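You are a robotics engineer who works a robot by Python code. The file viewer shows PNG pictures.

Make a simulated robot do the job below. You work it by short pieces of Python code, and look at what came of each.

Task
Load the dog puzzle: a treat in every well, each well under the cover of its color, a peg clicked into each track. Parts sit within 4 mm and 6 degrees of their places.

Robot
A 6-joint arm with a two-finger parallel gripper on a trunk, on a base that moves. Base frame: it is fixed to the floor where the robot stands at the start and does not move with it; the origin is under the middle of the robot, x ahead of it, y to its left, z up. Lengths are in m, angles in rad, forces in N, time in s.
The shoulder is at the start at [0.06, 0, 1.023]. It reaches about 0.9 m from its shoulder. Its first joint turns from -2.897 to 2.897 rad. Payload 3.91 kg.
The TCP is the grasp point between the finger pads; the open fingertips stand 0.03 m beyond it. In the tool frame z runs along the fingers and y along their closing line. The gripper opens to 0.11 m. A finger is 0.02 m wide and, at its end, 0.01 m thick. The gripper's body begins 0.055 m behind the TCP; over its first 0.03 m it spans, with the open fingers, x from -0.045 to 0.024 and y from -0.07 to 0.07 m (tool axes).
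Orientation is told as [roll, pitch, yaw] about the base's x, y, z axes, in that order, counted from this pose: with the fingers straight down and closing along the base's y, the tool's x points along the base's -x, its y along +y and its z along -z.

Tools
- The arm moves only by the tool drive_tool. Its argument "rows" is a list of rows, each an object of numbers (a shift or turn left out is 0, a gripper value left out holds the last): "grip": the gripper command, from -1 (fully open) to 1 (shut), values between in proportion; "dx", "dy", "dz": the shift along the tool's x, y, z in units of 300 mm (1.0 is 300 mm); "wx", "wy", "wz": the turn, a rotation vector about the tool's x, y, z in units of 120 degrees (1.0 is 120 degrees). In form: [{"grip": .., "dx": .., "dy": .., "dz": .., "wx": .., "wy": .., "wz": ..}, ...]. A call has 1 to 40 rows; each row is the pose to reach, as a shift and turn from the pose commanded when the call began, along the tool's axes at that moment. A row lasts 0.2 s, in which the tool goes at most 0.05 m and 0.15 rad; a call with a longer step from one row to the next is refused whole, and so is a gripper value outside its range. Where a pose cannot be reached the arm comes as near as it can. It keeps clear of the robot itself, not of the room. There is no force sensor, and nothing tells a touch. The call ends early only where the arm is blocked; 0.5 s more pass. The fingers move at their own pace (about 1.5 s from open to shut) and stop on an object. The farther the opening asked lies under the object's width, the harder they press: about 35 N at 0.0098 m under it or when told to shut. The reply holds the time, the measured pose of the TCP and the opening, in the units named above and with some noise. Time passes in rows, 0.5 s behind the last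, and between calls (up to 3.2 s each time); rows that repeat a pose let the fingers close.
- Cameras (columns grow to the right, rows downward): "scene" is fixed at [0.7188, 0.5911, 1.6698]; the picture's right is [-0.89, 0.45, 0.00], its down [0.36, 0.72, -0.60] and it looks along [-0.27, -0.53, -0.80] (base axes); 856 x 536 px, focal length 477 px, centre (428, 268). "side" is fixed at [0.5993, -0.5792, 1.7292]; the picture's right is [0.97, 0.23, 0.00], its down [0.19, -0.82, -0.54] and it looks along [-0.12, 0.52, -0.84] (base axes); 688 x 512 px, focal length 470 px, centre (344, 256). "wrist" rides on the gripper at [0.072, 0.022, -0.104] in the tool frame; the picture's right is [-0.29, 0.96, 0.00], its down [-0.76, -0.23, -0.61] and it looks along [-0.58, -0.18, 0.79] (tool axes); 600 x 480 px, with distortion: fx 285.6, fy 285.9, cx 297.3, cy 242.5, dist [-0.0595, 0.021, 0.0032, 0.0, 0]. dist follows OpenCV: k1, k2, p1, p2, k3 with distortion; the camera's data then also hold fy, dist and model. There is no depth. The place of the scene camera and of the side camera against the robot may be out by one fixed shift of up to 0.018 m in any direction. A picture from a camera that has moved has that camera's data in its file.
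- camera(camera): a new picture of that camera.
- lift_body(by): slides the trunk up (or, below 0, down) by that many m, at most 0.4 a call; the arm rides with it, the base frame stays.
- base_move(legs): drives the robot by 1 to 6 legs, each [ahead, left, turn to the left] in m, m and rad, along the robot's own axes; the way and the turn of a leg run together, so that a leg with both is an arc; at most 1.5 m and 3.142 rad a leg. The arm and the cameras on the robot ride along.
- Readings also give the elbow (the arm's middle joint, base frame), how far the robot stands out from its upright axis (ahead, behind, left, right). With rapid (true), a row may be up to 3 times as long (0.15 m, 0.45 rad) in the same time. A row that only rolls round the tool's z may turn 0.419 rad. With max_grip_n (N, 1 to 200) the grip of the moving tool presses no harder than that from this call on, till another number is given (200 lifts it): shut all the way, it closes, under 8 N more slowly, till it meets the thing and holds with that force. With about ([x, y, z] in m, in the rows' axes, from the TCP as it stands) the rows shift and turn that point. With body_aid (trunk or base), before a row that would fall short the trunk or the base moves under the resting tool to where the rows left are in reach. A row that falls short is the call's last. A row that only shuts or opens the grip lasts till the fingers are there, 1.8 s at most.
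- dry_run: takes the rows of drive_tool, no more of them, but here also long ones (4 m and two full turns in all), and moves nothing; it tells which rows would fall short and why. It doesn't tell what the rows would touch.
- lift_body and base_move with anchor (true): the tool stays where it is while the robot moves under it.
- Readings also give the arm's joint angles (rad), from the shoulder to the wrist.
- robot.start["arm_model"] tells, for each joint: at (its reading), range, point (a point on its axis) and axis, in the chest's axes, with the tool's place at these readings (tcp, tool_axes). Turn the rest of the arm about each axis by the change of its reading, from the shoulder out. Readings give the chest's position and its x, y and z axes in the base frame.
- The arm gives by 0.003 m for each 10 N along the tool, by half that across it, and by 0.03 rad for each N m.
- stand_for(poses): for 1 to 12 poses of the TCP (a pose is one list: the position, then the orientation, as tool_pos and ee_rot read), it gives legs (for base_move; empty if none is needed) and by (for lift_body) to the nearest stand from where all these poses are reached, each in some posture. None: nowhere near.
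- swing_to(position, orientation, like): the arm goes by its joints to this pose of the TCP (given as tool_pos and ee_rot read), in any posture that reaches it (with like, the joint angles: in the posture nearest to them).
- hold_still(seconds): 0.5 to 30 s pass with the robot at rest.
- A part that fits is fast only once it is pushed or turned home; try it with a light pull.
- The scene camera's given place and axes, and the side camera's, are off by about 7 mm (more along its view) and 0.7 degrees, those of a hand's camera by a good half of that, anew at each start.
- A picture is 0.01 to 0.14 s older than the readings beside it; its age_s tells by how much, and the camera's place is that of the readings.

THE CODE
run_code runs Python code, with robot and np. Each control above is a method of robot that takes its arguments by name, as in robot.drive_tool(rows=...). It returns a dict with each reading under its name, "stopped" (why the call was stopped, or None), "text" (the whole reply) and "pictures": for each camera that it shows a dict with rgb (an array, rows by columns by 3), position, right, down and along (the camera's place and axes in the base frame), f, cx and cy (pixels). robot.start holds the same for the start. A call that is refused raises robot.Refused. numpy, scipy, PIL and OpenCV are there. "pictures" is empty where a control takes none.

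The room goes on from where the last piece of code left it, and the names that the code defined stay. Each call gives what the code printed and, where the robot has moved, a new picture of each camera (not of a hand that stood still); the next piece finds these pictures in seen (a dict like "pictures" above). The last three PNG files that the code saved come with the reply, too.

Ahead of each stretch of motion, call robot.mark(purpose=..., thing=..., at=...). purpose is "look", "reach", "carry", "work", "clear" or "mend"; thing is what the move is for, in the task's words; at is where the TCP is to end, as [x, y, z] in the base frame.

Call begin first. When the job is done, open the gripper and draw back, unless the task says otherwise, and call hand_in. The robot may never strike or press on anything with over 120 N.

Request:
begin()

```text
The code runs in /workdir/runs/start0.
clock: 0.0
tool_pos: [0.2577, -0.2221, 1.0659]
ee_rot: [0.0, 0.0, 0.0]
width: 0.11
joint angles: [0.845, 0.031, 0.0, 1.803, 0.0, 1.306, -0.845]
elbow: [0.0497, 0.0135, 1.3895]
trunk travel left (down, up): [-0.463, 0.127]
robot x, y, heading: [0.0003, 0.0027, 0.001]
stands out: [0.312, 0.296, 0.296, 0.296]
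chest position: [0.0, 0.0007, 1.0236]
chest axes: [[1.0, 0.0, 0.0], [0.0, 1.0, -0.0001], [0.0, 0.0001, 1.0]]
at 0 s; pictures: scene, wrist, side
```

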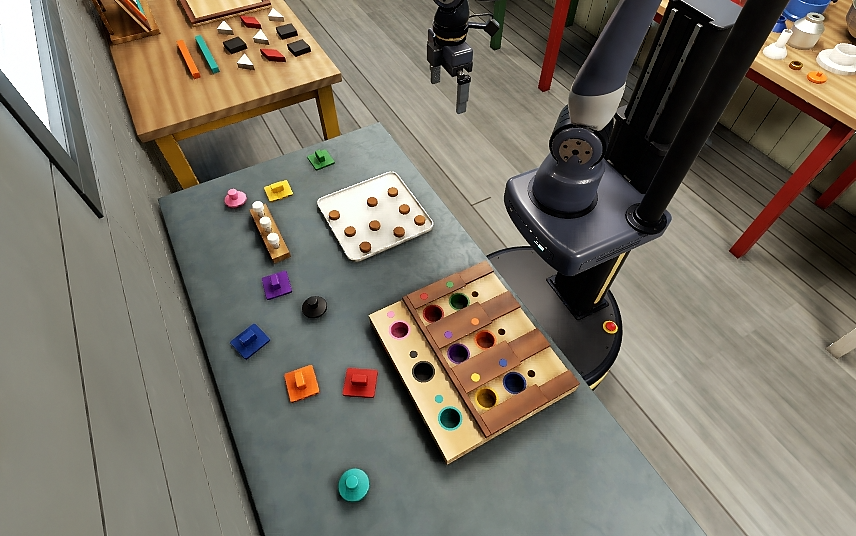

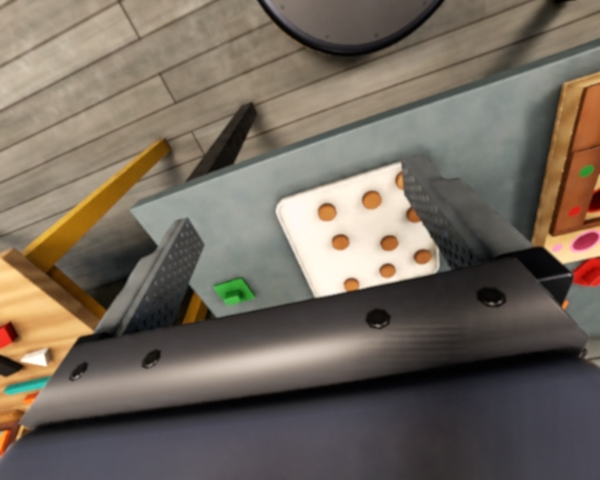

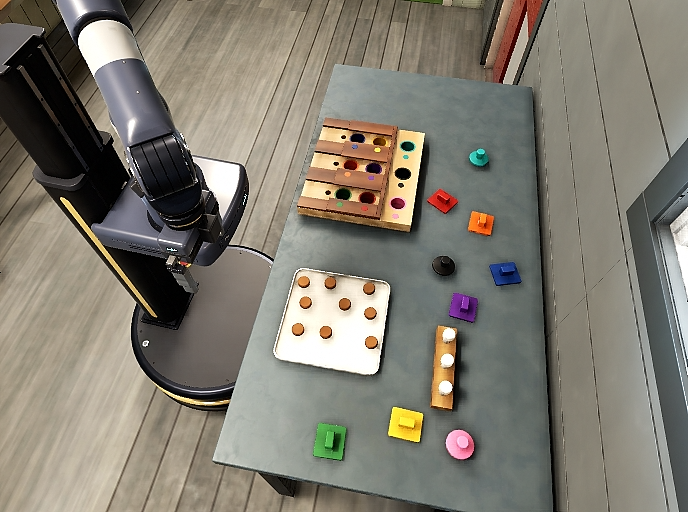

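```python
import numpy as np, cv2, json
from PIL import Image
st=robot.start
print(st.keys())
for k,v in st.items():
    if k not in('pictures','text'): print(k,v)
for c,p in st['pictures'].items():
    print(c,{k:(v if k!='rgb' else v.shape) for k,v in p.items()})
def crop(p,box,s,name):
    im=Image.fromarray(p['rgb'] if isinstance(p,dict) else p).crop(box)
    im=im.resize((int(im.width*s),int(im.height*s)),Image.BICUBIC); im.save(name)
P0=st['pictures']
crop(P0['scene'],(355,245,595,475),5,'a.png')
crop(P0['side'],(285,105,445,245),7,'b.png')
crop(P0['scene'],(200,135,450,425),4,'c.png')
```

```text
dict_keys(['stopped', 'text', 'clock', 'tool_pos', 'ee_rot', 'width', 'joint angles', 'elbow', 'trunk travel left (down, up)', 'robot x, y, heading', 'stands out', 'chest position', 'chest axes', 'pictures', 'arm_model'])
stopped None
clock 0.0
tool_pos [0.2577, -0.2221, 1.0659]
ee_rot [0.0, 0.0, 0.0]
width 0.11
joint angles [0.845, 0.031, 0.0, 1.803, 0.0, 1.306, -0.845]
elbow [0.0497, 0.0135, 1.3895]
trunk travel left (down, up) [-0.463, 0.127]
robot x, y, heading [0.0003, 0.0027, 0.001]
stands out [0.312, 0.296, 0.296, 0.296]
chest position [0.0, 0.0007, 1.0236]
chest axes [[1.0, 0.0, 0.0], [0.0, 1.0, -0.0001], [0.0, 0.0001, 1.0]]
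arm_model {'at': [0.84456, 0.03194, 0.0, 1.80327, -0.00017, 1.30638, -0.84456], 'range': [[-2.86234, 2.86234], [-1.46608, 2.05949], [0.0, 0.0], [0.03491, 2.6529], [-2.86234, 2.86234], [-2.00713, 2.00713], [-3.00197, 3.00197]], 'point': [[0.06, -0.0001, -0.1655], [0.06, -0.0001, 0.0002], [0.0623, -0.0028, 0.1093], [0.0478, 0.0135, 0.3649], [0.1115, -0.0582, 0.3079], [0.2579, -0.2231, 0.2481], [0.2579, -0.2231, 0.1781]], 'axis': [[0.0, 0.0001, -1.0], [0.7477, 0.664, 0.0001], [0.0, 0.0, 0.0], [0.7477, 0.664, 0.0001], [0.6409, -0.7217, -0.2615], [0.7477, 0.664, 0.0], [-0.0001, 0.0001, -1.0]], 'slides': [False, False, False, False, False, False, False], 'tcp': [0.2579, -0.2231, 0.0431], 'tool_axes': [[-1.0, 0.0001, 0.0001], [0.0001, 1.0, 0.0001], [-0.0001, 0.0001, -1.0]]}
scene {'position': array([0.7188, 0.5911, 1.6698]), 'right': array([-0.8925,  0.4511,  0.    ]), 'down': array([ 0.3621,  0.7165, -0.5962]), 'along': array([-0.2689, -0.5321, -0.8028]), 'f': 477.1, 'cx': 428.0, 'cy': 268.0, 'age_s': 0.093, 'rgb': (536, 856, 3)}
wrist {'position': array([ 0.1854, -0.2015,  1.1713]), 'right': array([ 2.901e-01,  9.570e-01, -6.000e-04]), 'down': array([ 0.7604, -0.2301,  0.6074]), 'along': array([ 0.5811, -0.1766, -0.7944]), 'f': 285.6, 'cx': 297.3, 'cy': 242.5, 'fy': 285.9, 'dist': array([-0.0595,  0.021 ,  0.0032,  0.    ,  0.    ]), 'model': 'radial', 'age_s': 0.038, 'rgb': (480, 600, 3)}
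side {'position': array([ 0.5993, -0.5792,  1.7292]), 'right': array([0.9741, 0.2261, 0.    ]), 'down': array([ 0.1906, -0.8209, -0.5384]), 'along': array([-0.1218,  0.5245, -0.8427]), 'f': 469.8, 'cx': 344.0, 'cy': 256.0, 'age_s': 0.053, 'rgb': (512, 688, 3)}
at 0 s; pictures: a.png, b.png, c.png
```

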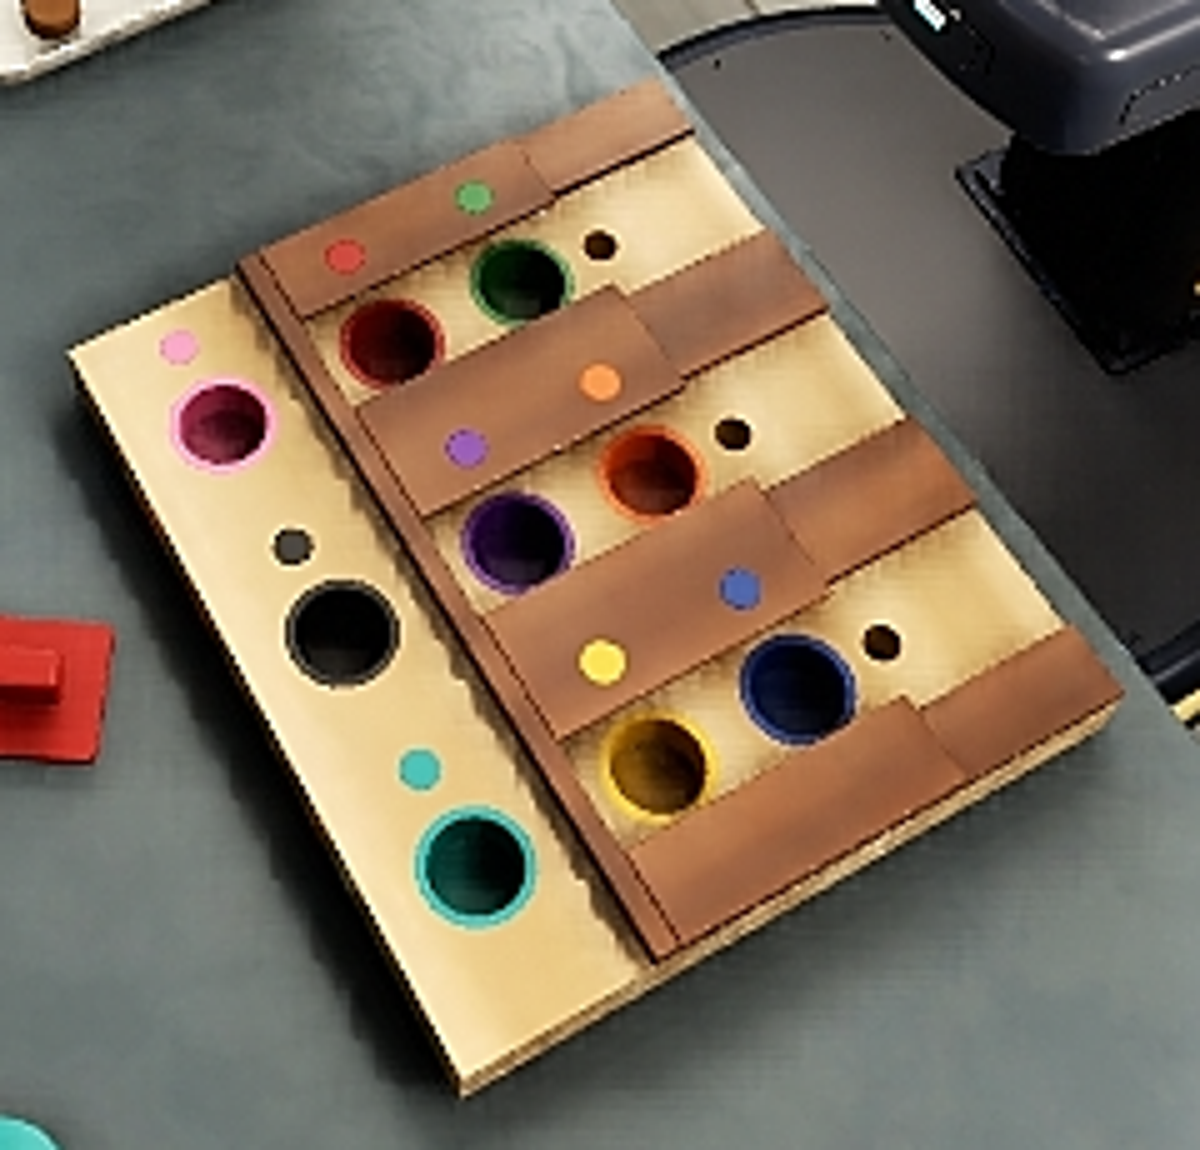

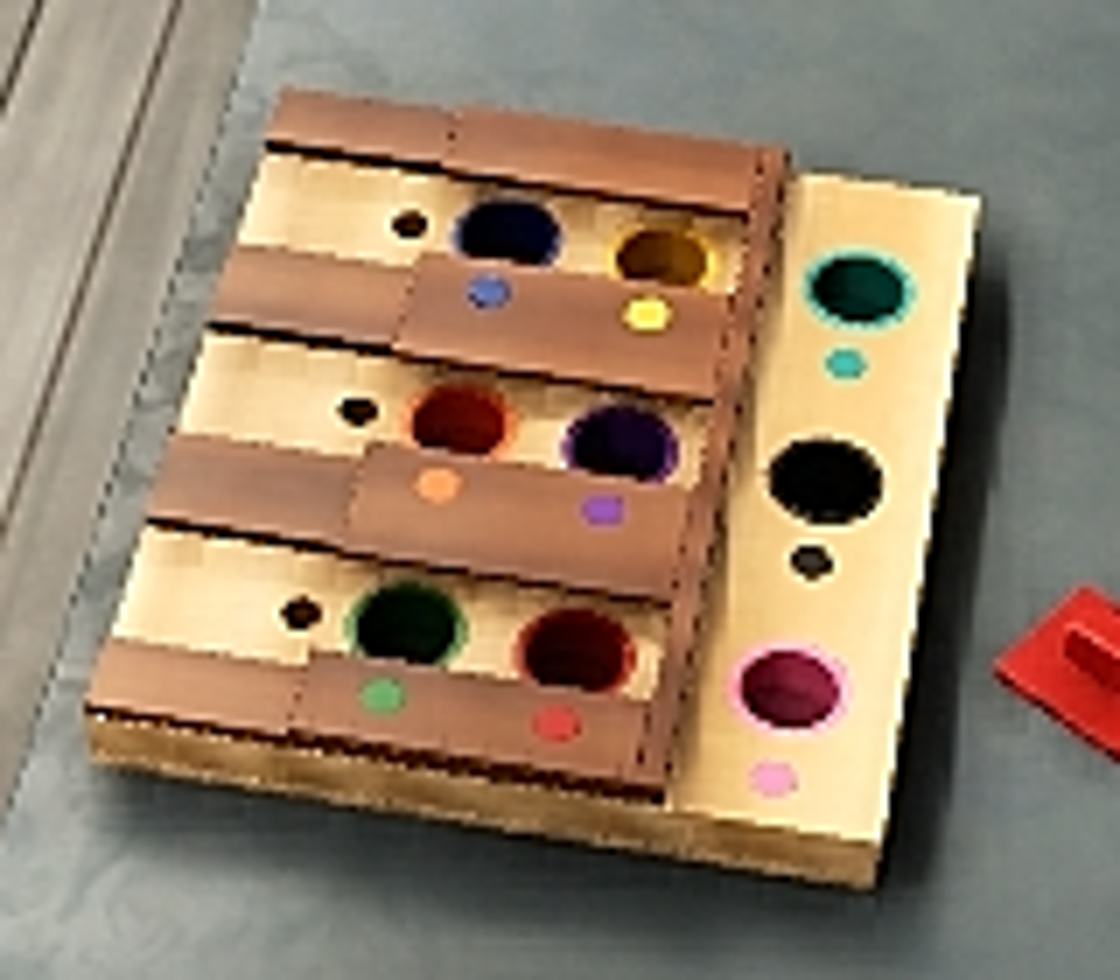

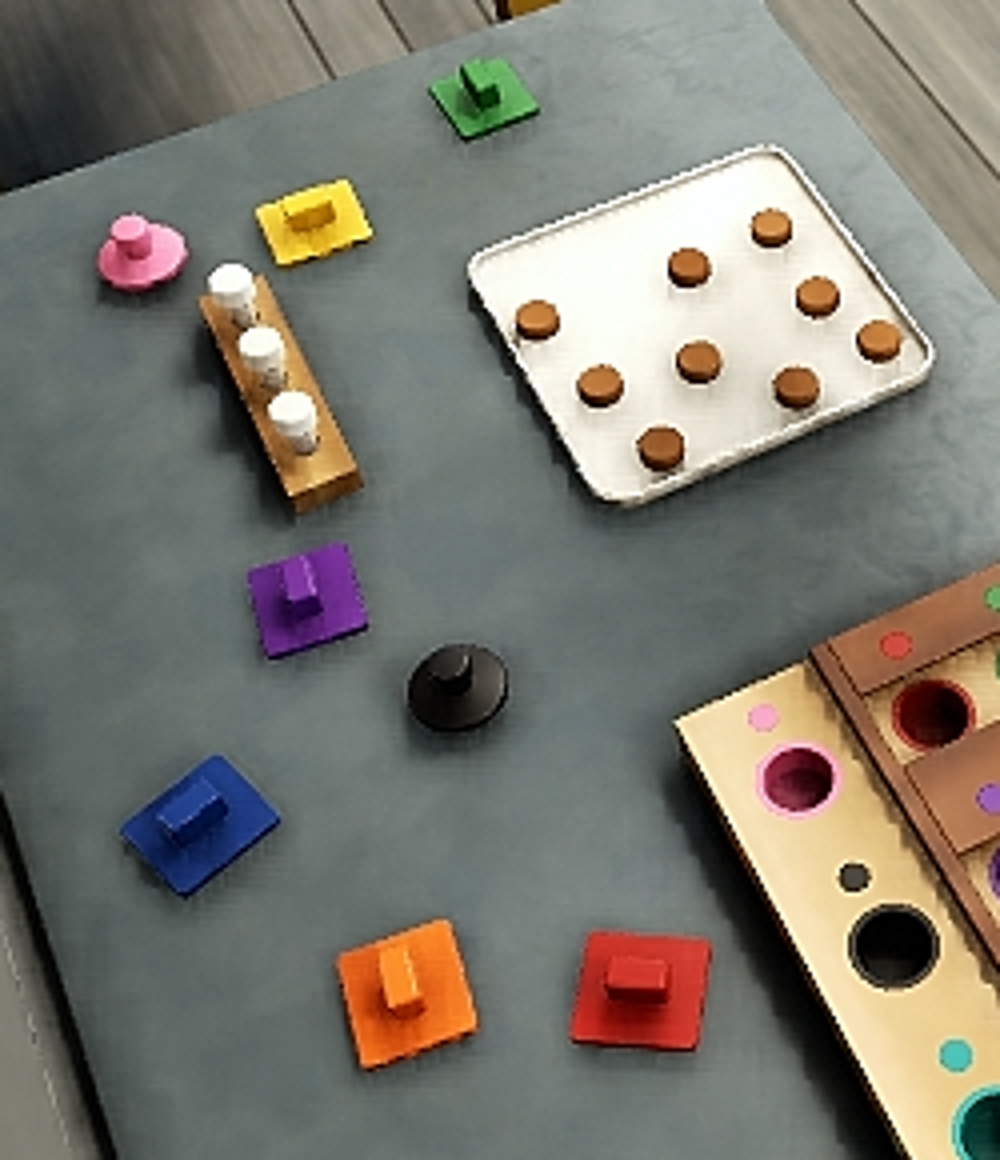

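```python
import time
def avg(cam,n=8):
    L=[];p=None
    for i in range(n):
        r=robot.camera(camera=cam); p=r['pictures'][cam]; L.append(p['rgb'].astype(np.float32))
    q=dict(p); q['f32']=np.mean(L,0); q['rgb']=np.clip(q['f32']+.5,0,255).astype(np.uint8); q['L']=L
    return q
t=time.time()
S0=avg('scene'); D0=avg('side'); W0=avg('wrist',4)
print(time.time()-t, np.std(S0['L'],0).mean(), np.std(D0['L'],0).mean(),np.std(W0['L'],0).mean())
r=robot.camera(camera='side'); print(r['text'])
crop(D0,(265,255,505,475),5,'a.png')
crop(D0,(415,135,535,330),6,'b.png')
crop(W0,(0,0,600,480),2,'c.png')
```

```text
12.887020349502563 0.6812032 0.7127618 5.519234
taken
at 0 s; pictures: a.png, b.png, c.png
```

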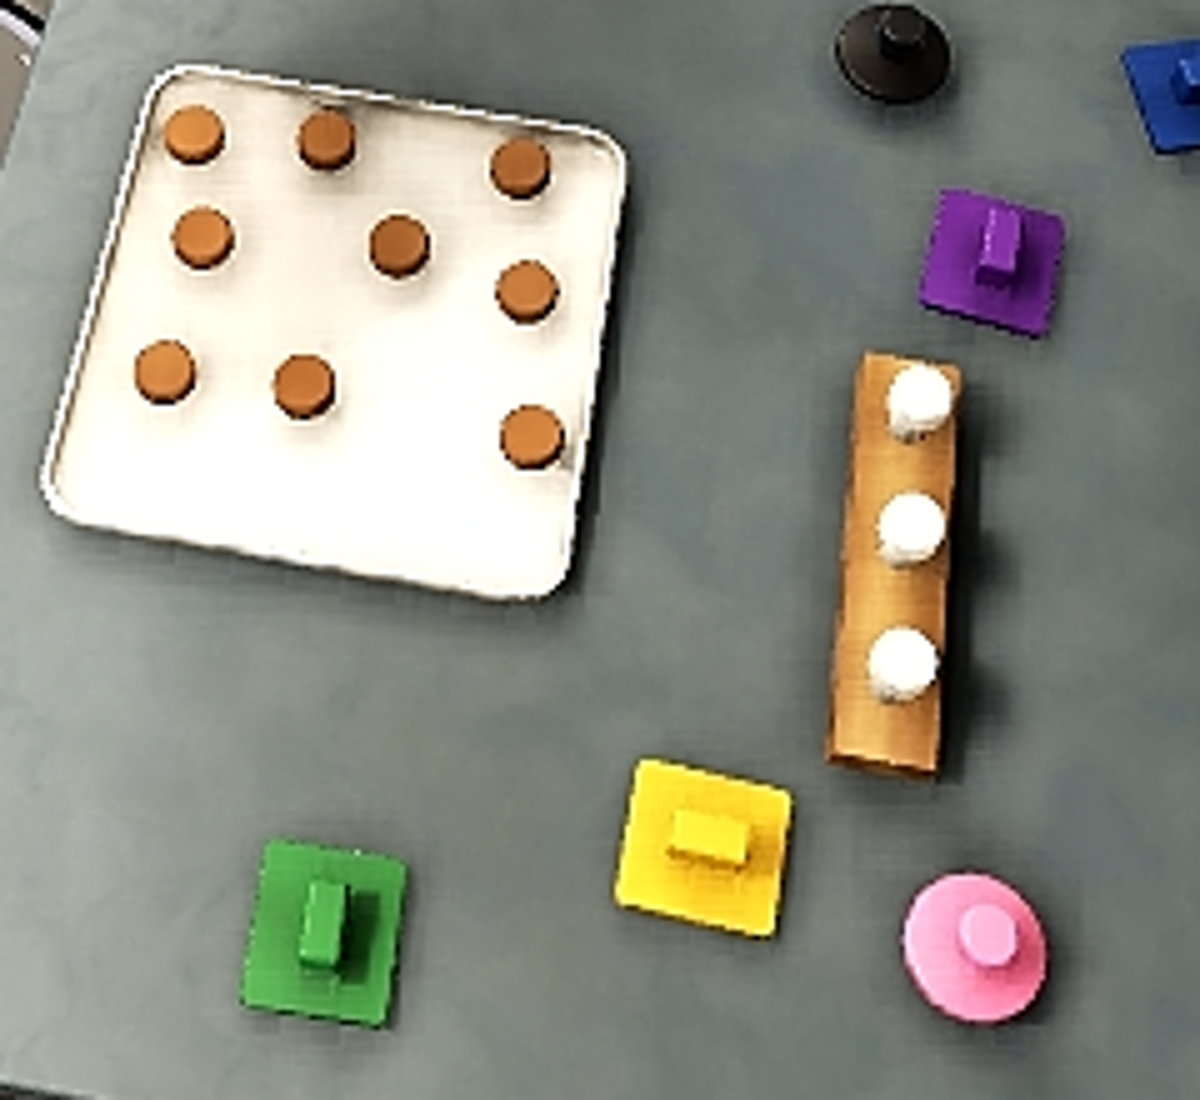

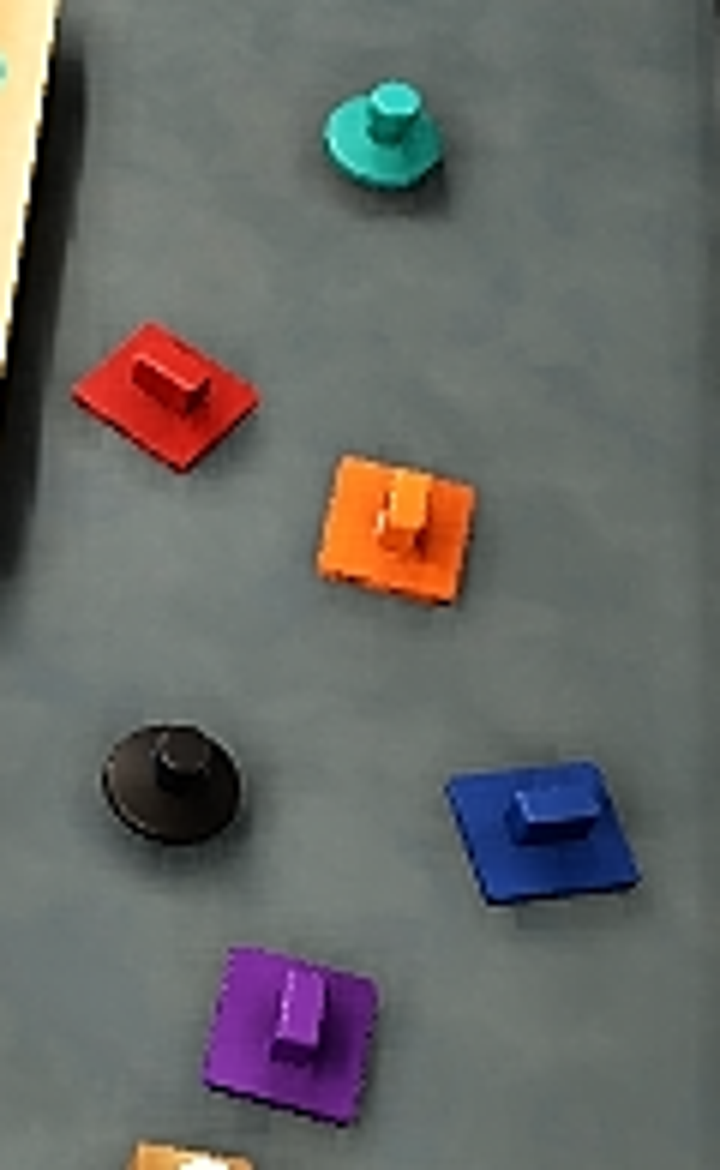

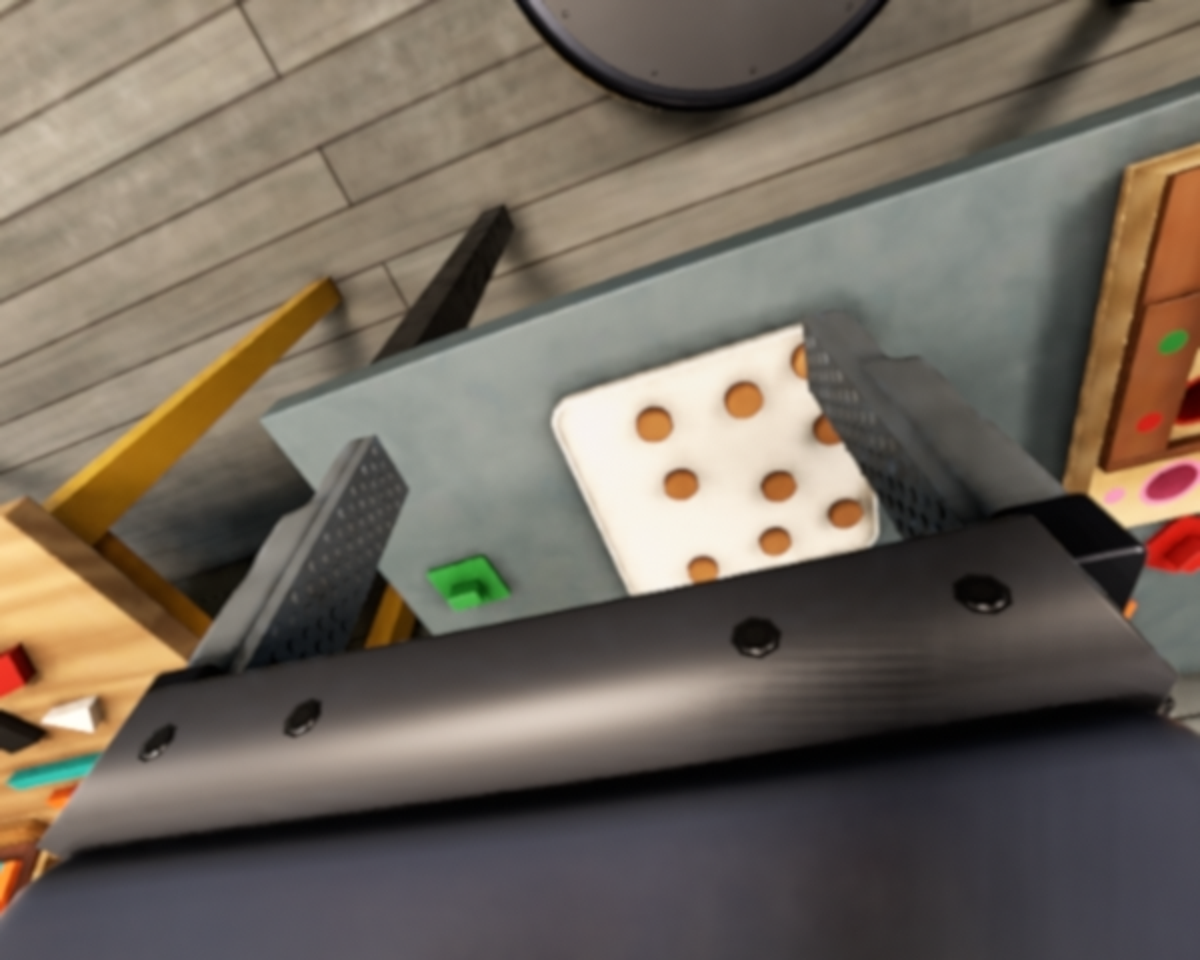

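```python
from scipy.spatial.transform import Rotation as Rot
from scipy.optimize import least_squares
np.set_printoptions(precision=4,suppress=True,linewidth=160)
def cam_of(p):
    R=np.array([p['right'],p['down'],p['along']],float)
    U,_,Vt=np.linalg.svd(R); R=U@Vt
    return dict(C=np.array(p['position'],float),R=R,fx=p['f'],fy=p.get('fy',p['f']),cx=p['cx'],cy=p['cy'],dist=np.array(p.get('dist',np.zeros(5)),float))
def proj(c,X):
    X=np.asarray(X,float); q=(X-c['C'])@c['R'].T
    x=q[...,0]/q[...,2]; y=q[...,1]/q[...,2]
    k1,k2,p1,p2,k3=c['dist']; r2=x*x+y*y; d=1+k1*r2+k2*r2*r2+k3*r2**3
    xd=x*d+2*p1*x*y+p2*(r2+2*x*x); yd=y*d+p1*(r2+2*y*y)+2*p2*x*y
    return np.stack([c['fx']*xd+c['cx'],c['fy']*yd+c['cy']],-1)
def ray(c,uv):
    uv=np.asarray(uv,float); xd=(uv[...,0]-c['cx'])/c['fx']; yd=(uv[...,1]-c['cy'])/c['fy']
    k1,k2,p1,p2,k3=c['dist']; x,y=xd.copy(),yd.copy()
    for i in range(12):
        r2=x*x+y*y; d=1+k1*r2+k2*r2*r2+k3*r2**3
        x=(xd-2*p1*x*y-p2*(r2+2*x*x))/d; y=(yd-p1*(r2+2*y*y)-2*p2*x*y)/d
    v=np.stack([x,y,np.ones_like(x)],-1)@c['R']
    return v/np.linalg.norm(v,axis=-1,keepdims=True)
def onz(c,uv,z):
    v=ray(c,uv); return c['C']+v*((z-c['C'][2])/v[...,2])[...,None]
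def tri(obs):
    A=np.zeros((3,3));b=np.zeros(3)
    for c,uv in obs:
        v=ray(c,uv); M=np.eye(3)-np.outer(v,v); A+=M; b+=M@c['C']
    X=np.linalg.solve(A,b)
    return X,[proj(c,X)-uv for c,uv in obs]
cS,cD,cW0=cam_of(S0),cam_of(D0),cam_of(W0)
# pixel convention: continuous coords (pixel centre = i+0.5)
sA=lambda x,y:(355+x/5,245+y/5); dB=lambda x,y:(285+x/7,105+y/7)
sC=lambda x,y:(200+x/4,135+y/4); dA=lambda x,y:(265+x/5,255+y/5); dE=lambda x,y:(415+x/6,135+y/6); w2=lambda x,y:(x/2,y/2)
F={
'dot_red':(sA(345,257),dB(557,723),w2(1149,422)),
'dot_green':(sA(474,197),dB(382,695),w2(1174,342)),
'dot_purple':(sA(465,448),dB(603,510),None),
'dot_orange':(sA(600,382),dB(438,485),None),
'dot_yellow':(sA(602,662),dB(646,314),None),
'dot_blue':(sA(740,588),dB(489,292),None),
'dot_pink':(sA(179,346),dB(773,778),w2(1114,496)),
'dot_black':(sA(293,546),dB(811,562),None),
'dot_teal':(sA(419,769),dB(845,363),None),
'w_pink':(sA(223,424),dB(790,688),w2(1171,482)),
'w_black':(sA(342,633),dB(826,480),None),
'w_teal':(sA(475,867),dB(859,289),None),
'w_red':(sA(392,343),dB(577,652),None),
'w_green':(sA(521,281),dB(407,626),None),
'w_purple':(sA(518,542),dB(621,446),None),
'w_orange':(sA(651,473),dB(460,423),None),
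'w_yellow':(sA(658,765),dB(663,259),None),
'w_blue':(sA(798,689),dB(508,235),None),
'h0':(sA(600,245),dB(300,612),None),
'h1':(sA(733,434),dB(358,410),None),
'h2':(sA(882,642),dB(409,224),None),
'bc_pink':(sA(68,353),dB(882,843),None),
'bc_teal':(sA(461,1078),dB(982,198),None),
't0':(sC(878,337),dA(194,131),None),
't1':(sC(796,383),dA(327,135),None),
't2':(sC(660,445),dA(521,164),w2(846,515)),
't3':(sC(818,293),dA(203,235),w2(743,400)),
't4':(sC(698,357),dA(400,243),w2(778,487)),
't5':(sC(600,382),dA(527,289),w2(775,542)),
't6':(sC(771,224),dA(165,370),w2(653,425)),
't7':(sC(689,264),dA(304,384),w2(680,485)),
't8':(sC(537,317),dA(532,435),w2(703,571)),
'peg0':(sC(231,279),dA(903,661),None),
'peg1':(sC(261,342),dA(912,523),None),
'peg2':(sC(292,408),dA(921,395),None),
'k_pink':(sC(131,227),dA(989,934),None),
'k_black':(sC(451,660),dE(183,749),None),
'k_teal':((351.5,480.5),dE(395,99),None),
'k_red':(sC(638,969),dE(172,371),None),
'k_orange':(sC(398,973),dE(410,493),None),
'k_blue':(sC(187,801),dE(558,800),None),
'k_purple':(sC(299,578),dE(303,1003),None),
'k_yellow':(sC(308,200),dA(710,832),None),
'k_green':(sC(482,72),dA(327,922),w2(464,600)),
'tc0':((381,123),(213.5,460),w2(263,420)),
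}
for k,(a,b,w) in F.items():
    X,e=tri([(cS,np.array(a)),(cD,np.array(b))])
    print(k,X,np.round(e,1).ravel(), '' if w is None else proj(cW0,X)-w)
```

```text
dot_red [0.4872 0.1096 0.8514] [-1.1  0.5 -1.  -0.4] [4.8998 5.7878]
dot_green [0.4265 0.1077 0.8521] [-1.2  0.6 -1.  -0.5] [5.3544 6.6567]
dot_purple [0.4839 0.2086 0.8496] [-0.9  0.4 -0.7 -0.3] 
dot_orange [0.4234 0.207  0.85  ] [-1.2  0.6 -1.  -0.5] 
dot_yellow [0.4805 0.3085 0.8481] [-0.9  0.4 -0.6 -0.3] 
dot_blue [0.4205 0.3065 0.8485] [-1.2  0.6 -0.8 -0.4] 
dot_pink [0.5625 0.1112 0.8405] [-0.9  0.4 -0.8 -0.3] [3.9296 4.2847]
dot_black [0.5594 0.211  0.8386] [-0.9  0.4 -0.7 -0.3] 
dot_teal [0.5565 0.3107 0.8376] [-0.6  0.3 -0.4 -0.2] 
w_pink [0.5616 0.1515 0.84  ] [-0.9  0.4 -0.8 -0.3] [3.9721 4.893 ]
w_black [0.5585 0.2512 0.8381] [-0.9  0.4 -0.6 -0.2] 
w_teal [0.5554 0.351  0.8366] [-0.7  0.3 -0.5 -0.2] 
w_red [0.4862 0.1495 0.8417] [-1.2  0.5 -1.  -0.4] 
w_green [0.4258 0.1474 0.8422] [-1.3  0.6 -1.1 -0.5] 
w_purple [0.4827 0.2491 0.8402] [-1.1  0.5 -0.8 -0.4] 
w_orange [0.4227 0.2468 0.8406] [-1.2  0.6 -0.9 -0.5] 
w_yellow [0.4798 0.3485 0.8382] [-1.   0.5 -0.7 -0.3] 
w_blue [0.4194 0.3472 0.8391] [-1.1  0.5 -0.8 -0.4] 
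h0 [0.3875 0.1462 0.8411] [-1.3  0.6 -1.1 -0.5] 
h1 [0.3845 0.246  0.8392] [-1.2  0.6 -0.9 -0.5] 
h2 [0.381  0.3454 0.8382] [-1.1  0.5 -0.7 -0.4] 
bc_pink [0.6031 0.0933 0.8393] [-0.7  0.2 -0.6 -0.2] 
bc_teal [0.5938 0.4113 0.8357] [-1.   0.4 -0.6 -0.2] 
t0 [ 0.3945 -0.1026  0.8302] [-1.4  0.7 -1.5 -0.7] 
t1 [ 0.4525 -0.0918  0.8305] [-1.3  0.5 -1.3 -0.6] 
t2 [ 0.5392 -0.086   0.8286] [-0.9  0.3 -0.9 -0.3] [5.9167 6.3859]
t3 [ 0.4116 -0.151   0.8304] [-1.6  0.7 -1.8 -0.8] [8.1692 8.8619]
t4 [ 0.4955 -0.1361  0.8306] [-1.3  0.5 -1.4 -0.6] [6.918  8.0403]
t5 [ 0.5531 -0.1448  0.8297] [-1.1  0.4 -1.2 -0.4] [6.0004 6.9339]
t6 [ 0.4135 -0.2155  0.8325] [-1.6  0.7 -1.9 -0.8] [8.157 9.432]
t7 [ 0.4712 -0.2082  0.831 ] [-1.4  0.6 -1.6 -0.7] [7.282  7.9922]
t8 [ 0.5681 -0.2091  0.8307] [-1.   0.3 -1.2 -0.4] [5.6824 6.5849]
peg0 [ 0.7214 -0.281   0.869 ] [-0.4  0.1 -0.5 -0.1] 
peg1 [ 0.7191 -0.2266  0.8672] [-0.4  0.1 -0.5 -0.1] 
peg2 [ 0.717  -0.1725  0.8654] [-0.4  0.1 -0.4 -0.1] 
k_pink [ 0.764  -0.3663  0.8551] [-0.4  0.1 -0.5 -0.2] 
k_black [0.6919 0.0115 0.8463] [-0.7  0.2 -0.7 -0.2] 
k_teal [0.7462 0.3699 0.8415] [ 0.1 -0.   0.   0. ] 
k_red [0.6685 0.2044 0.8309] [-0.7  0.3 -0.6 -0.1] 
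k_orange [0.7682 0.1585 0.8362] [-0.3  0.1 -0.2 -0. ] 
k_blue [0.832  0.0261 0.8379] [ 0.2 -0.1  0.2  0. ] 
k_purple [ 0.7465 -0.0799  0.8389] [-0.4  0.1 -0.4 -0.1] 
k_yellow [ 0.6624 -0.3516  0.8458] [-0.8  0.2 -1.  -0.3] 
k_green [ 0.5309 -0.4134  0.8488] [-1.9  0.6 -2.8 -1.1] [6.4001 9.1693]
tc0 [ 0.3306 -0.4894  0.8227] [-2.5  1.2 -3.9 -1.8] [7.0539 8.9072]
at 0 s; pictures: none, as the robot has not moved
```

```python
from scipy.ndimage import map_coordinates, gaussian_filter
def img_of(p): return p['f32'] if 'f32' in p else p['rgb'].astype(np.float32)
def samp(im,uv,order=1):
    uv=np.asarray(uv); return np.stack([map_coordinates(im[...,k],[uv[...,1]-.5,uv[...,0]-.5],order=order,mode='nearest') for k in range(3)],-1)
def ortho(p,c,x0,x1,y0,y1,z,res=0.0005,yaw=0,org=(0,0)):
    # picture: up=+x, left=+y
    xs=np.arange(x1,x0,-res)-res/2; ys=np.arange(y1,y0,-res)-res/2
    X,Y=np.meshgrid(xs,ys,indexing='ij')
    cs,sn=np.cos(yaw),np.sin(yaw)
    P=np.stack([org[0]+cs*X-sn*Y,org[1]+sn*X+cs*Y,np.full_like(X,z)],-1)
    uv=proj(c,P).astype(np.float32)-.5
    return np.clip(cv2.remap(img_of(p),uv[...,0],uv[...,1],cv2.INTER_CUBIC),0,255).astype(np.uint8)
def blob(p,c,uv0,z,r,ring=1.5,it=4):
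    # centre of a disc of radius r on plane z, by radial half-contrast edges
    im=img_of(p); X=onz(c,np.array(uv0,float),z)
    th=np.linspace(0,2*np.pi,36,endpoint=False); d=np.stack([np.cos(th),np.sin(th),0*th],-1)
    for i in range(it):
        rs=np.linspace(0.3*r,ring*r,50)
        prof=samp(im,proj(c,X+d[:,None]*rs[None,:,None]),3)
        ci=np.median(prof[:,:8].reshape(-1,3),0); co=prof[:,-6:].mean(1)
        w=ci-co; t=np.einsum('ijk,ik->ij',prof-co[:,None],w)/np.sum(w*w,1)[:,None]
        rr=[]
        for a in t:
            j=np.argmax(a<.5); j=max(j,1); rr.append(rs[j-1]+(a[j-1]-.5)/(a[j-1]-a[j]+1e-9)*(rs[1]-rs[0]))
        rr=np.clip(rr,rs[0],rs[-1])
        s=least_squares(lambda q:q[0]*d[:,0]+q[1]*d[:,1]+q[2]-rr,[0,0,r],loss='soft_l1',f_scale=0.0004)
        X=X+np.array([s.x[0],s.x[1],0])
    return proj(c,X),s.x[2],np.std(s.fun)
OB={}  # (view,feature)->(uv,sigma)
for k,(a,b,w) in F.items():
    X,_=tri([(cS,np.array(a)),(cD,np.array(b))])
    for v,p,c,uv in(('S',S0,cS,a),('D',D0,cD,b),('W0',W0,cW0,w)):
        if uv is None: continue
        if k.startswith('dot') or k[0]=='h':
            u,r,e=blob(p,c,uv,X[2],0.0075); print(k,v,np.round(u-uv,2),round(r*1e3,1),round(e*1e3,2)); OB[v,k]=(u,0.15 if v!='W0' else .3)
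        else: OB[v,k]=(np.array(uv,float),0.4 if v!='W0' else .7)
```

```text
dot_red S [ 0.04 -0.21] 7.4 0.34
dot_red D [0.04 0.32] 7.4 0.38
dot_red W0 [0.22 0.27] 7.3 0.08
dot_green S [0.06 0.01] 7.2 0.25
dot_green D [0.21 0.27] 7.0 0.3
dot_green W0 [-0.39  0.19] 7.2 0.09
dot_purple S [ 0.42 -0.01] 7.2 0.25
dot_purple D [0.08 0.11] 6.8 0.1
dot_orange S [0.17 0.09] 7.6 0.2
dot_orange D [ 0.03 -0.09] 7.7 0.38
dot_yellow S [ 0.18 -0.01] 8.1 0.31
dot_yellow D [0.24 0.07] 8.2 0.44
dot_blue S [0.26 0.28] 7.5 0.26
dot_blue D [-0.01  0.02] 7.4 0.5
dot_pink S [-0.17  0.33] 7.4 0.28
dot_pink D [0.33 0.26] 7.4 0.32
dot_pink W0 [0.15 0.06] 7.3 0.89
dot_black S [-0.02  0.18] 7.8 0.32
dot_black D [ 0.11 -0.05] 7.7 0.52
dot_teal S [0.21 0.15] 7.5 0.18
dot_teal D [0.14 0.19] 7.4 0.33
h0 S [0.06 0.21] 7.1 0.33
h0 D [0.2  0.31] 7.0 0.47
h1 S [0.07 0.06] 7.1 0.18
h1 D [0.06 0.21] 7.0 0.44
h2 S [0.   0.27] 7.1 0.23
h2 D [0.16 0.21] 6.9 0.41
at 0 s; pictures: none, as the robot has not moved
```

```python
for i in range(4):
    r=robot.camera(camera='wrist'); p=r['pictures']['wrist']; print(p['position'],p['right'],p['along'],[k for k in r.keys()])
crop(S0,(410,0,510,125),8,'a.png')
crop(D0,(150,200,240,310),8,'b.png')
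crop(W0,(100,130,560,350),3,'c.png')
def T_of(pos,rpy):
    R=Rot.from_euler('xyz',rpy).as_matrix()@np.diag([-1.,1,-1]); return np.array(pos,float),R
p0,R0=T_of(st['tool_pos'],st['ee_rot'])
for sy in(-1,1):
    for sx in(-1,1):
        X=p0+R0@np.array([sx*.01,sy*.055,.03]); print(sx,sy,(proj(cS,X)-[410,0])*8,(proj(cD,X)-[150,200])*8,(proj(cW0,X)-[100,130])*3)
```

```text
[ 0.1854 -0.2015  1.1713] [ 0.2901  0.957  -0.0006] [ 0.5811 -0.1766 -0.7944] ['stopped', 'text', 'taken', 'pictures']
[ 0.1854 -0.2015  1.1713] [ 0.2901  0.957  -0.0006] [ 0.5811 -0.1766 -0.7944] ['stopped', 'text', 'taken', 'pictures']
[ 0.1854 -0.2015  1.1713] [ 0.2901  0.957  -0.0006] [ 0.5811 -0.1766 -0.7944] ['stopped', 'text', 'taken', 'pictures']
[ 0.1854 -0.2015  1.1713] [ 0.2901  0.957  -0.0006] [ 0.5811 -0.1766 -0.7944] ['stopped', 'text', 'taken', 'pictures']
-1 -1 [182.4041 719.9784] [329.5747 746.0961] [347.3569 326.2763]
1 -1 [244.2877 701.7709] [240.1471 726.936 ] [298.7651 243.268 ]
-1 1 [367.788  930.3688] [524.6574 321.9942] [914.6095 181.3644]
1 1 [432.1981 910.0466] [440.7851 305.3699] [905.0081  75.5832]
at 0 s; pictures: a.png, b.png, c.png
```

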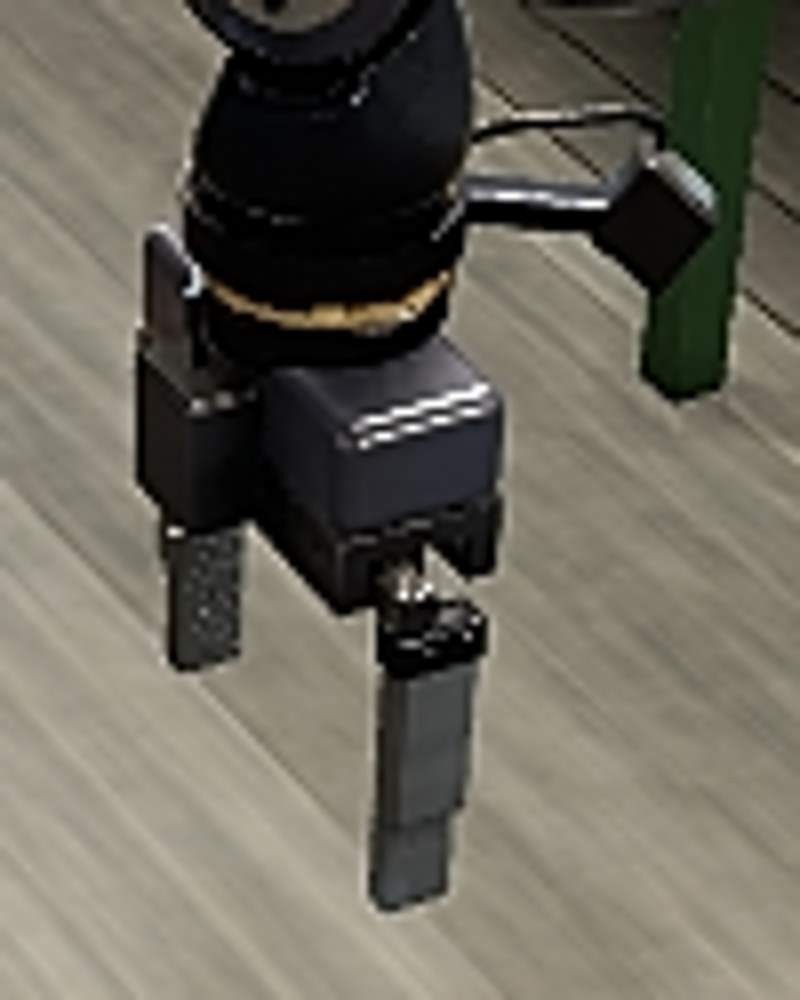

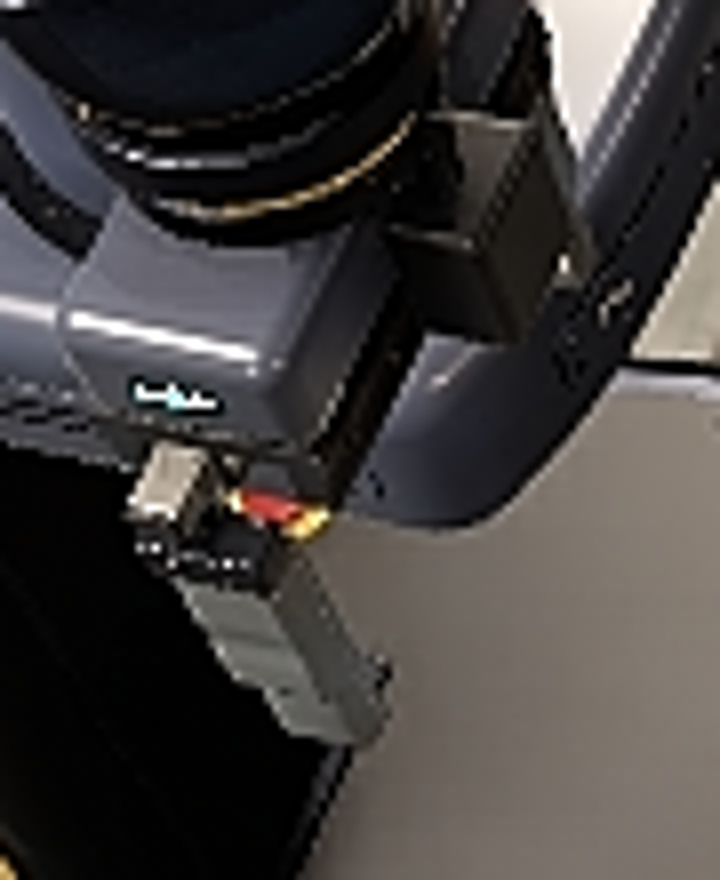

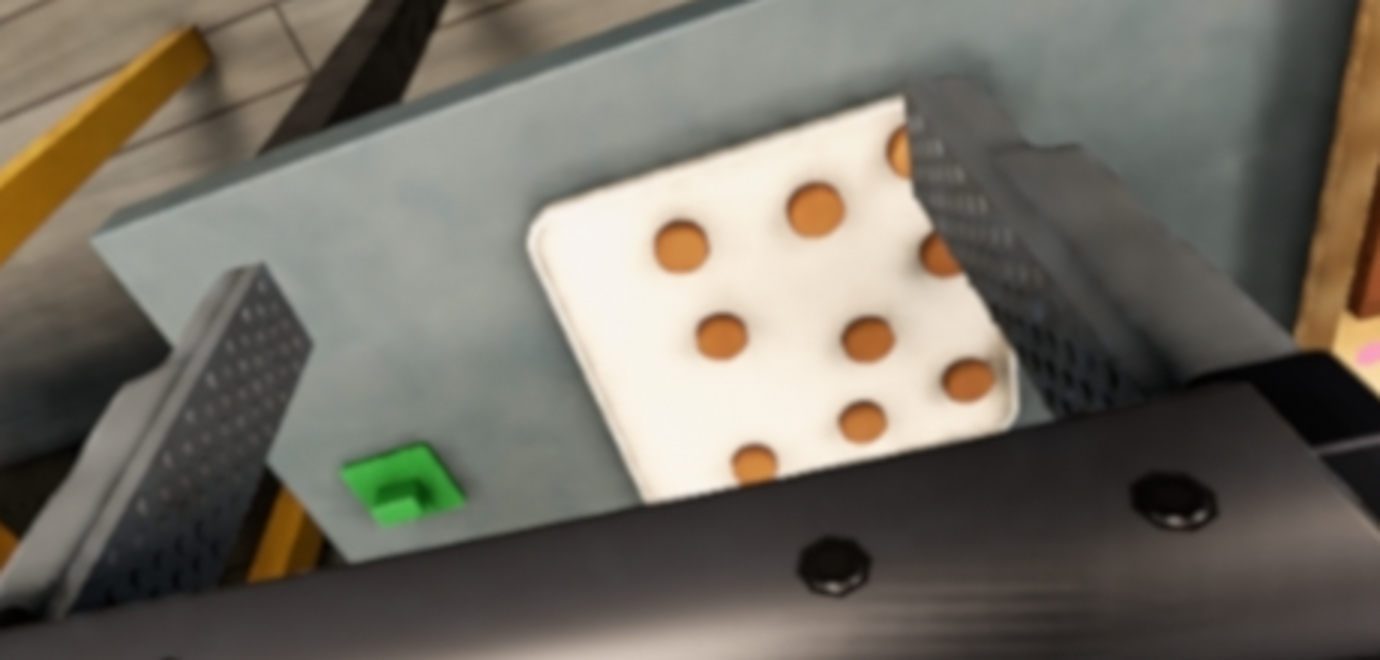

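```python
from scipy.sparse import lil_matrix
VIEWS={'S':dict(c=cS,kind='S',p=S0),'D':dict(c=cD,kind='D',p=D0),'W0':dict(c=cW0,kind='W',p=W0,tool=(p0,R0))}
# nominal mount
Rm=cW0['R']@R0; Cm=R0.T@(cW0['C']-p0); print(Rm,Cm)
GROUP={}
for k in F:
    if k in('dot_pink','dot_black','dot_teal') or k.startswith('w_') or k.startswith('bc') or k in('h0','h1','h2'): GROUP[k]=('floor',0.0005)
    elif k.startswith('dot'): GROUP[k]=('lip',0.0001)
    elif k[0]=='t' and k[1].isdigit(): GROUP[k]=('treat',0.0003)
    elif k.startswith('peg'): GROUP[k]=('peg',0.0003)
    elif k in('k_pink','k_black','k_teal'): GROUP[k]=('knob',0.0003)
    elif k.startswith('k_'): GROUP[k]=('tab',0.0003)
# fingertip inner corners: (view, sx, sy, width, uv, sigma)
TIP=[('W0',-1,-1,.11,(100+313/3,130+346/3),1.),('W0',1,-1,.11,(100+264/3,130+263/3),1.),('W0',-1,1,.11,(100+914/3,130+196/3),1.5),('W0',1,1,.11,(100+905/3,130+96/3),1.),
     ('S',-1,-1,.11,(410+180/8,672/8),.8),('S',1,-1,.11,(410+240/8,657/8),.8),('S',-1,1,.11,(410+370/8,893/8),1.2),('D',-1,-1,.11,(150+388/8,200+710/8),1.5)]
def adj(c,q):
    d=dict(c); d['C']=c['C']+c['R'].T@q[:3]; d['R']=Rot.from_rotvec(q[3:6]).as_matrix()@c['R']; return d
PT={}
def BA(verbose=True,extra=None):
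    global CAL,CAMS,PT,GZ,TIPZ,BAres
    feats=sorted({k for v,k in OB}); wv=[v for v in VIEWS if VIEWS[v]['kind']=='W']
    groups=sorted({GROUP[k][0] for k in feats if k in GROUP})
    for k in feats:
        if k not in PT:
            o=[(CAMS[v] if 'CAMS' in globals() and v in CAMS else VIEWS[v]['c'],OB[v,kk][0]) for v,kk in OB if kk==k]
            PT[k]=tri(o)[0] if len(o)>1 else onz(o[0][0],o[0][1],GZ[GROUP[k][0]])
    fi={k:i for i,k in enumerate(feats)}; nW=len(wv)
    o1=20; o2=o1+6*nW; o3=o2+len(groups)
    x0=np.zeros(o3+3*len(feats)); x0[o3:]=np.concatenate([PT[k] for k in feats])
    for i,g in enumerate(groups): x0[o2+i]=np.mean([PT[k][2] for k in feats if k in GROUP and GROUP[k][0]==g])
    byv={v:[k for vv,k in OB if vv==v] for v in VIEWS}
    A={v:(np.array([fi[k] for k in ks],int),np.array([OB[v,k][0] for k in ks]).reshape(-1,2),np.array([OB[v,k][1] for k in ks])) for v,ks in byv.items()}
    gk=[k for k in feats if k in GROUP]; gi=np.array([groups.index(GROUP[k][0]) for k in gk]); gs=np.array([GROUP[k][1] for k in gk]); gf=np.array([fi[k] for k in gk])
    def cams(x):
        C={'S':adj(cS,x[0:6]),'D':adj(cD,x[6:12])}; T={}
        for i,v in enumerate(wv):
            q=x[o1+6*i:o1+6*i+6]; c=adj(VIEWS[v]['c'],x[12:18]); p,R=VIEWS[v]['tool']
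            dR=Rot.from_rotvec(q[3:]).as_matrix()
            c['C']=p+q[:3]+dR@(c['C']-p); c['R']=c['R']@dR.T; C[v]=c; T[v]=(p+q[:3],dR@R)
        return C,T
    def res(x):
        C,T=cams(x); P=x[o3:].reshape(-1,3); r=[]
        for v,(ii,uv,s) in A.items():
            if len(ii): r.append(((proj(C[v],P[ii])-uv)/s[:,None]).ravel())
        for v,sx,sy,w,uv,s in TIP:
            p,R=T[v] if v in T else T['W0']
            r.append((proj(C[v],p+R@np.array([sx*(.01+x[19]),sy*w/2,.03+x[18]]))-uv)/s)
        r.append(x[0:12]/np.tile([.012,.012,.015,.012,.012,.012],2)); r.append(x[12:18]/np.array([.004,.004,.005,.007,.007,.007])); r.append(x[18:20]/np.array([.002,.0005]))
        r.append((x[o1:o2].reshape(-1,6)/np.array([POS_S]*3+[ROT_S]*3)).ravel())
        r.append((P[gf,2]-x[o2+gi])/gs)
        if extra: r.append(extra(P,fi))
        return np.concatenate(r)
    s=least_squares(res,x0,loss='soft_l1',f_scale=2.,x_scale=1e-3,max_nfev=40); x=s.x; BAres=s
    CAMS,TT=cams(x); CAL=x[:20].copy(); GZ={g:x[o2+i] for i,g in enumerate(groups)}
    for k in feats: PT[k]=x[o3+3*fi[k]:o3+3*fi[k]+3].copy()
    cov=np.linalg.inv(s.jac.T@s.jac); sd=np.sqrt(np.diag(cov))
    if verbose:
        print('rms',np.sqrt(np.mean(s.fun**2)),'S',x[:6],'D',x[6:12]); print('W',x[12:18],'+-',sd[12:18],'tip',x[18:20]); print({g:round(z,4) for g,z in GZ.items()},'sd z',sd[o2],'sd pt',sd[o3+3*fi['dot_purple']:o3+3*fi['dot_purple']+3])
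        for v,(ii,uv,sg) in A.items():
            if not len(ii): continue
            e=proj(CAMS[v],x[o3:].reshape(-1,3)[ii])-uv
            print(v,len(ii),'px rms %.2f'%np.sqrt(np.mean(e**2)), x[o1+6*wv.index(v):o1+6*wv.index(v)+6]*1e3 if v in wv else '',[(byv[v][j],np.round(e[j],1)) for j in range(len(ii)) if np.linalg.norm(e[j])>4*sg[j]])
POS_S,ROT_S=0.0006,0.002
BA()
for k,v in PT.items(): print(k,v)
```

```text
[[-0.2901  0.957   0.0006]
 [-0.7604 -0.2301 -0.6074]
 [-0.5811 -0.1766  0.7944]] [ 0.0723  0.0206 -0.1054]
rms 0.5163940685394912 S [ 0.0073 -0.0094  0.0139  0.0132  0.0041  0.0059] D [-0.016   0.005  -0.0073  0.0015 -0.0046  0.0046]
W [ 0.0032 -0.004   0.0071  0.0019 -0.0023  0.0049] +- [0.0007 0.0014 0.0017 0.0037 0.0038 0.0034] tip [-0.0013 -0.0005]
{'floor': np.float64(0.8295), 'knob': np.float64(0.8346), 'lip': np.float64(0.8402), 'peg': np.float64(0.8502), 'tab': np.float64(0.8254), 'treat': np.float64(0.8136)} sd z 0.003381997652980182 sd pt [0.0029 0.0037 0.0033]
S 45 px rms 0.22  []
D 45 px rms 0.21  []
W0 13 px rms 0.30 [ 0.0577  0.0422  0.0002 -0.0121 -0.2084 -0.1966] []
bc_pink [0.5963 0.0924 0.8294]
bc_teal [0.5851 0.4101 0.8296]
dot_black [0.552  0.2101 0.8294]
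dot_blue [0.4117 0.3047 0.8401]
dot_green [0.4184 0.105  0.8402]
dot_orange [0.4149 0.205  0.8402]
dot_pink [0.5559 0.1102 0.8293]
dot_purple [0.4756 0.207  0.8401]
dot_red [0.4792 0.1073 0.8402]
dot_teal [0.5485 0.3096 0.8294]
dot_yellow [0.4722 0.3067 0.8401]
h0 [0.3791 0.1436 0.8293]
h1 [0.3758 0.2434 0.8293]
h2 [0.3723 0.343  0.8294]
k_black [0.686  0.0108 0.8346]
k_blue [0.8276 0.0259 0.8255]
k_green [ 0.5254 -0.4209  0.8255]
k_orange [0.7622 0.1584 0.8255]
k_pink [ 0.7614 -0.3716  0.8346]
k_purple [ 0.7417 -0.0809  0.8254]
k_red [0.6614 0.2046 0.8253]
k_teal [0.7389 0.3696 0.8346]
k_yellow [ 0.6581 -0.3569  0.8254]
peg0 [ 0.7175 -0.2847  0.8502]
peg1 [ 0.7148 -0.2294  0.8502]
peg2 [ 0.7123 -0.1746  0.8502]
t0 [ 0.3861 -0.1063  0.8137]
t1 [ 0.4446 -0.0949  0.8137]
t2 [ 0.5323 -0.0885  0.8136]
t3 [ 0.4033 -0.1551  0.8136]
t4 [ 0.488  -0.1394  0.8136]
t5 [ 0.5464 -0.1476  0.8136]
t6 [ 0.4052 -0.2202  0.8136]
t7 [ 0.4638 -0.2124  0.8136]
t8 [ 0.562  -0.2124  0.8136]
tc0 [ 0.3234 -0.4999  0.7995]
w_black [0.5506 0.25   0.8295]
w_blue [0.4103 0.3447 0.8298]
w_green [0.4171 0.145  0.8298]
w_orange [0.4139 0.2444 0.8298]
w_pink [0.5539 0.1501 0.8295]
w_purple [0.4742 0.2472 0.8298]
w_red [0.478  0.1476 0.8298]
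w_teal [0.5473 0.3496 0.8295]
w_yellow [0.471  0.3466 0.8297]
at 0 s; pictures: none, as the robot has not moved
```

```python
from PIL import ImageDraw
def boardframe():
    global BO,BY
    a=[np.arctan2(*(PT[k2]-PT[k1])[[1,0]])-np.pi/2 for k1,k2 in(('dot_red','dot_yellow'),('dot_green','dot_blue'),('dot_pink','dot_teal'),('h0','h2'))]
    BY=np.mean(a); BO=np.mean([PT[k][:2] for k in('h0','h1','h2')],0); return BO,BY
def toB(X):
    d=np.asarray(X)[...,:2]-BO; cs,sn=np.cos(BY),np.sin(BY); return np.stack([cs*d[...,0]+sn*d[...,1],-sn*d[...,0]+cs*d[...,1]],-1)
def frB(u,v,z):
    cs,sn=np.cos(BY),np.sin(BY); return np.array([BO[0]+cs*u-sn*v,BO[1]+sn*u+cs*v,z])
print(boardframe(),np.degrees(BY))
for k in PT:
    if k[:2] in('do','w_','bc') or k[0]=='h': print(k,toB(PT[k])*1e3)
def grid(a,x0,x1,y0,y1,res,step=0.01,lab=2):
    im=Image.fromarray(a); d=ImageDraw.Draw(im)
    for i,x in enumerate(np.arange(np.ceil(x0/step)*step,x1,step)):
        r=(x1-x)/res; d.line([(0,r),(8,r)],fill=(255,255,0))
        if round(x/step)%lab==0: d.text((10,r-5),'%d'%round(x*1e3),fill=(255,255,0))
        for y in np.arange(np.ceil(y0/step)*step,y1,step):
            c=(y1-y)/res; d.point([(c,r),(c+1,r),(c-1,r),(c,r+1),(c,r-1)],fill=(0,255,255))
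    for y in np.arange(np.ceil(y0/step)*step,y1,step):
        c=(y1-y)/res; d.line([(c,0),(c,8)],fill=(255,255,0))
        if round(y/step)%lab==0: d.text((c-8,10),'%d'%round(y*1e3),fill=(255,255,0))
    return np.array(im)
bx=(-0.07,0.23,-0.18,0.18)
for v,n in(('S','a.png'),('D','b.png')):
    Image.fromarray(grid(ortho(VIEWS[v]['p'],CAMS[v],*bx,GZ['lip'],0.0003,BY,BO),*bx,0.0003)).save(n)
cols=['red','green','purple','orange','yellow','blue']
rows=[]
for v in 'SD':
    for z in(0.805,GZ['tab']):
        rows.append(np.hstack([grid(ortho(VIEWS[v]['p'],CAMS[v],-.05,.05,-.05,.05,z,0.0004,0,PT['k_'+k][:2]),-.05,.05,-.05,.05,.0004) for k in cols]))
Image.fromarray(np.vstack(rows)).save('c.png')
```

```text
(array([0.3758, 0.2433]), np.float64(0.03501812912006613)) 2.0063910050239566
bc_pink [ 215.0865 -158.6033]
bc_teal [215.0676 159.336 ]
dot_black [174.9809 -39.3698]
dot_blue [38.0571 60.0274]
dot_green [  37.7824 -139.6982]
dot_orange [ 37.7332 -39.6308]
dot_pink [ 175.3474 -139.3891]
dot_purple [ 98.4827 -39.7918]
dot_red [  98.6538 -139.6174]
dot_teal [174.9859  60.1692]
dot_yellow [98.5919 59.9944]
h0 [ -0.1115 -99.7676]
h1 [0.0743 0.0765]
h2 [ 0.0372 99.6911]
w_black [175.0099   0.5452]
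w_blue [ 38.0581 100.1084]
w_green [ 37.9296 -99.701 ]
w_orange [38.1457 -0.2218]
w_pink [174.8221 -99.4309]
w_purple [98.5652  0.3929]
w_red [ 98.8244 -99.2101]
w_teal [175.1193 100.1847]
w_yellow [98.8123 99.8371]
at 0 s; pictures: a.png, b.png, c.png
```

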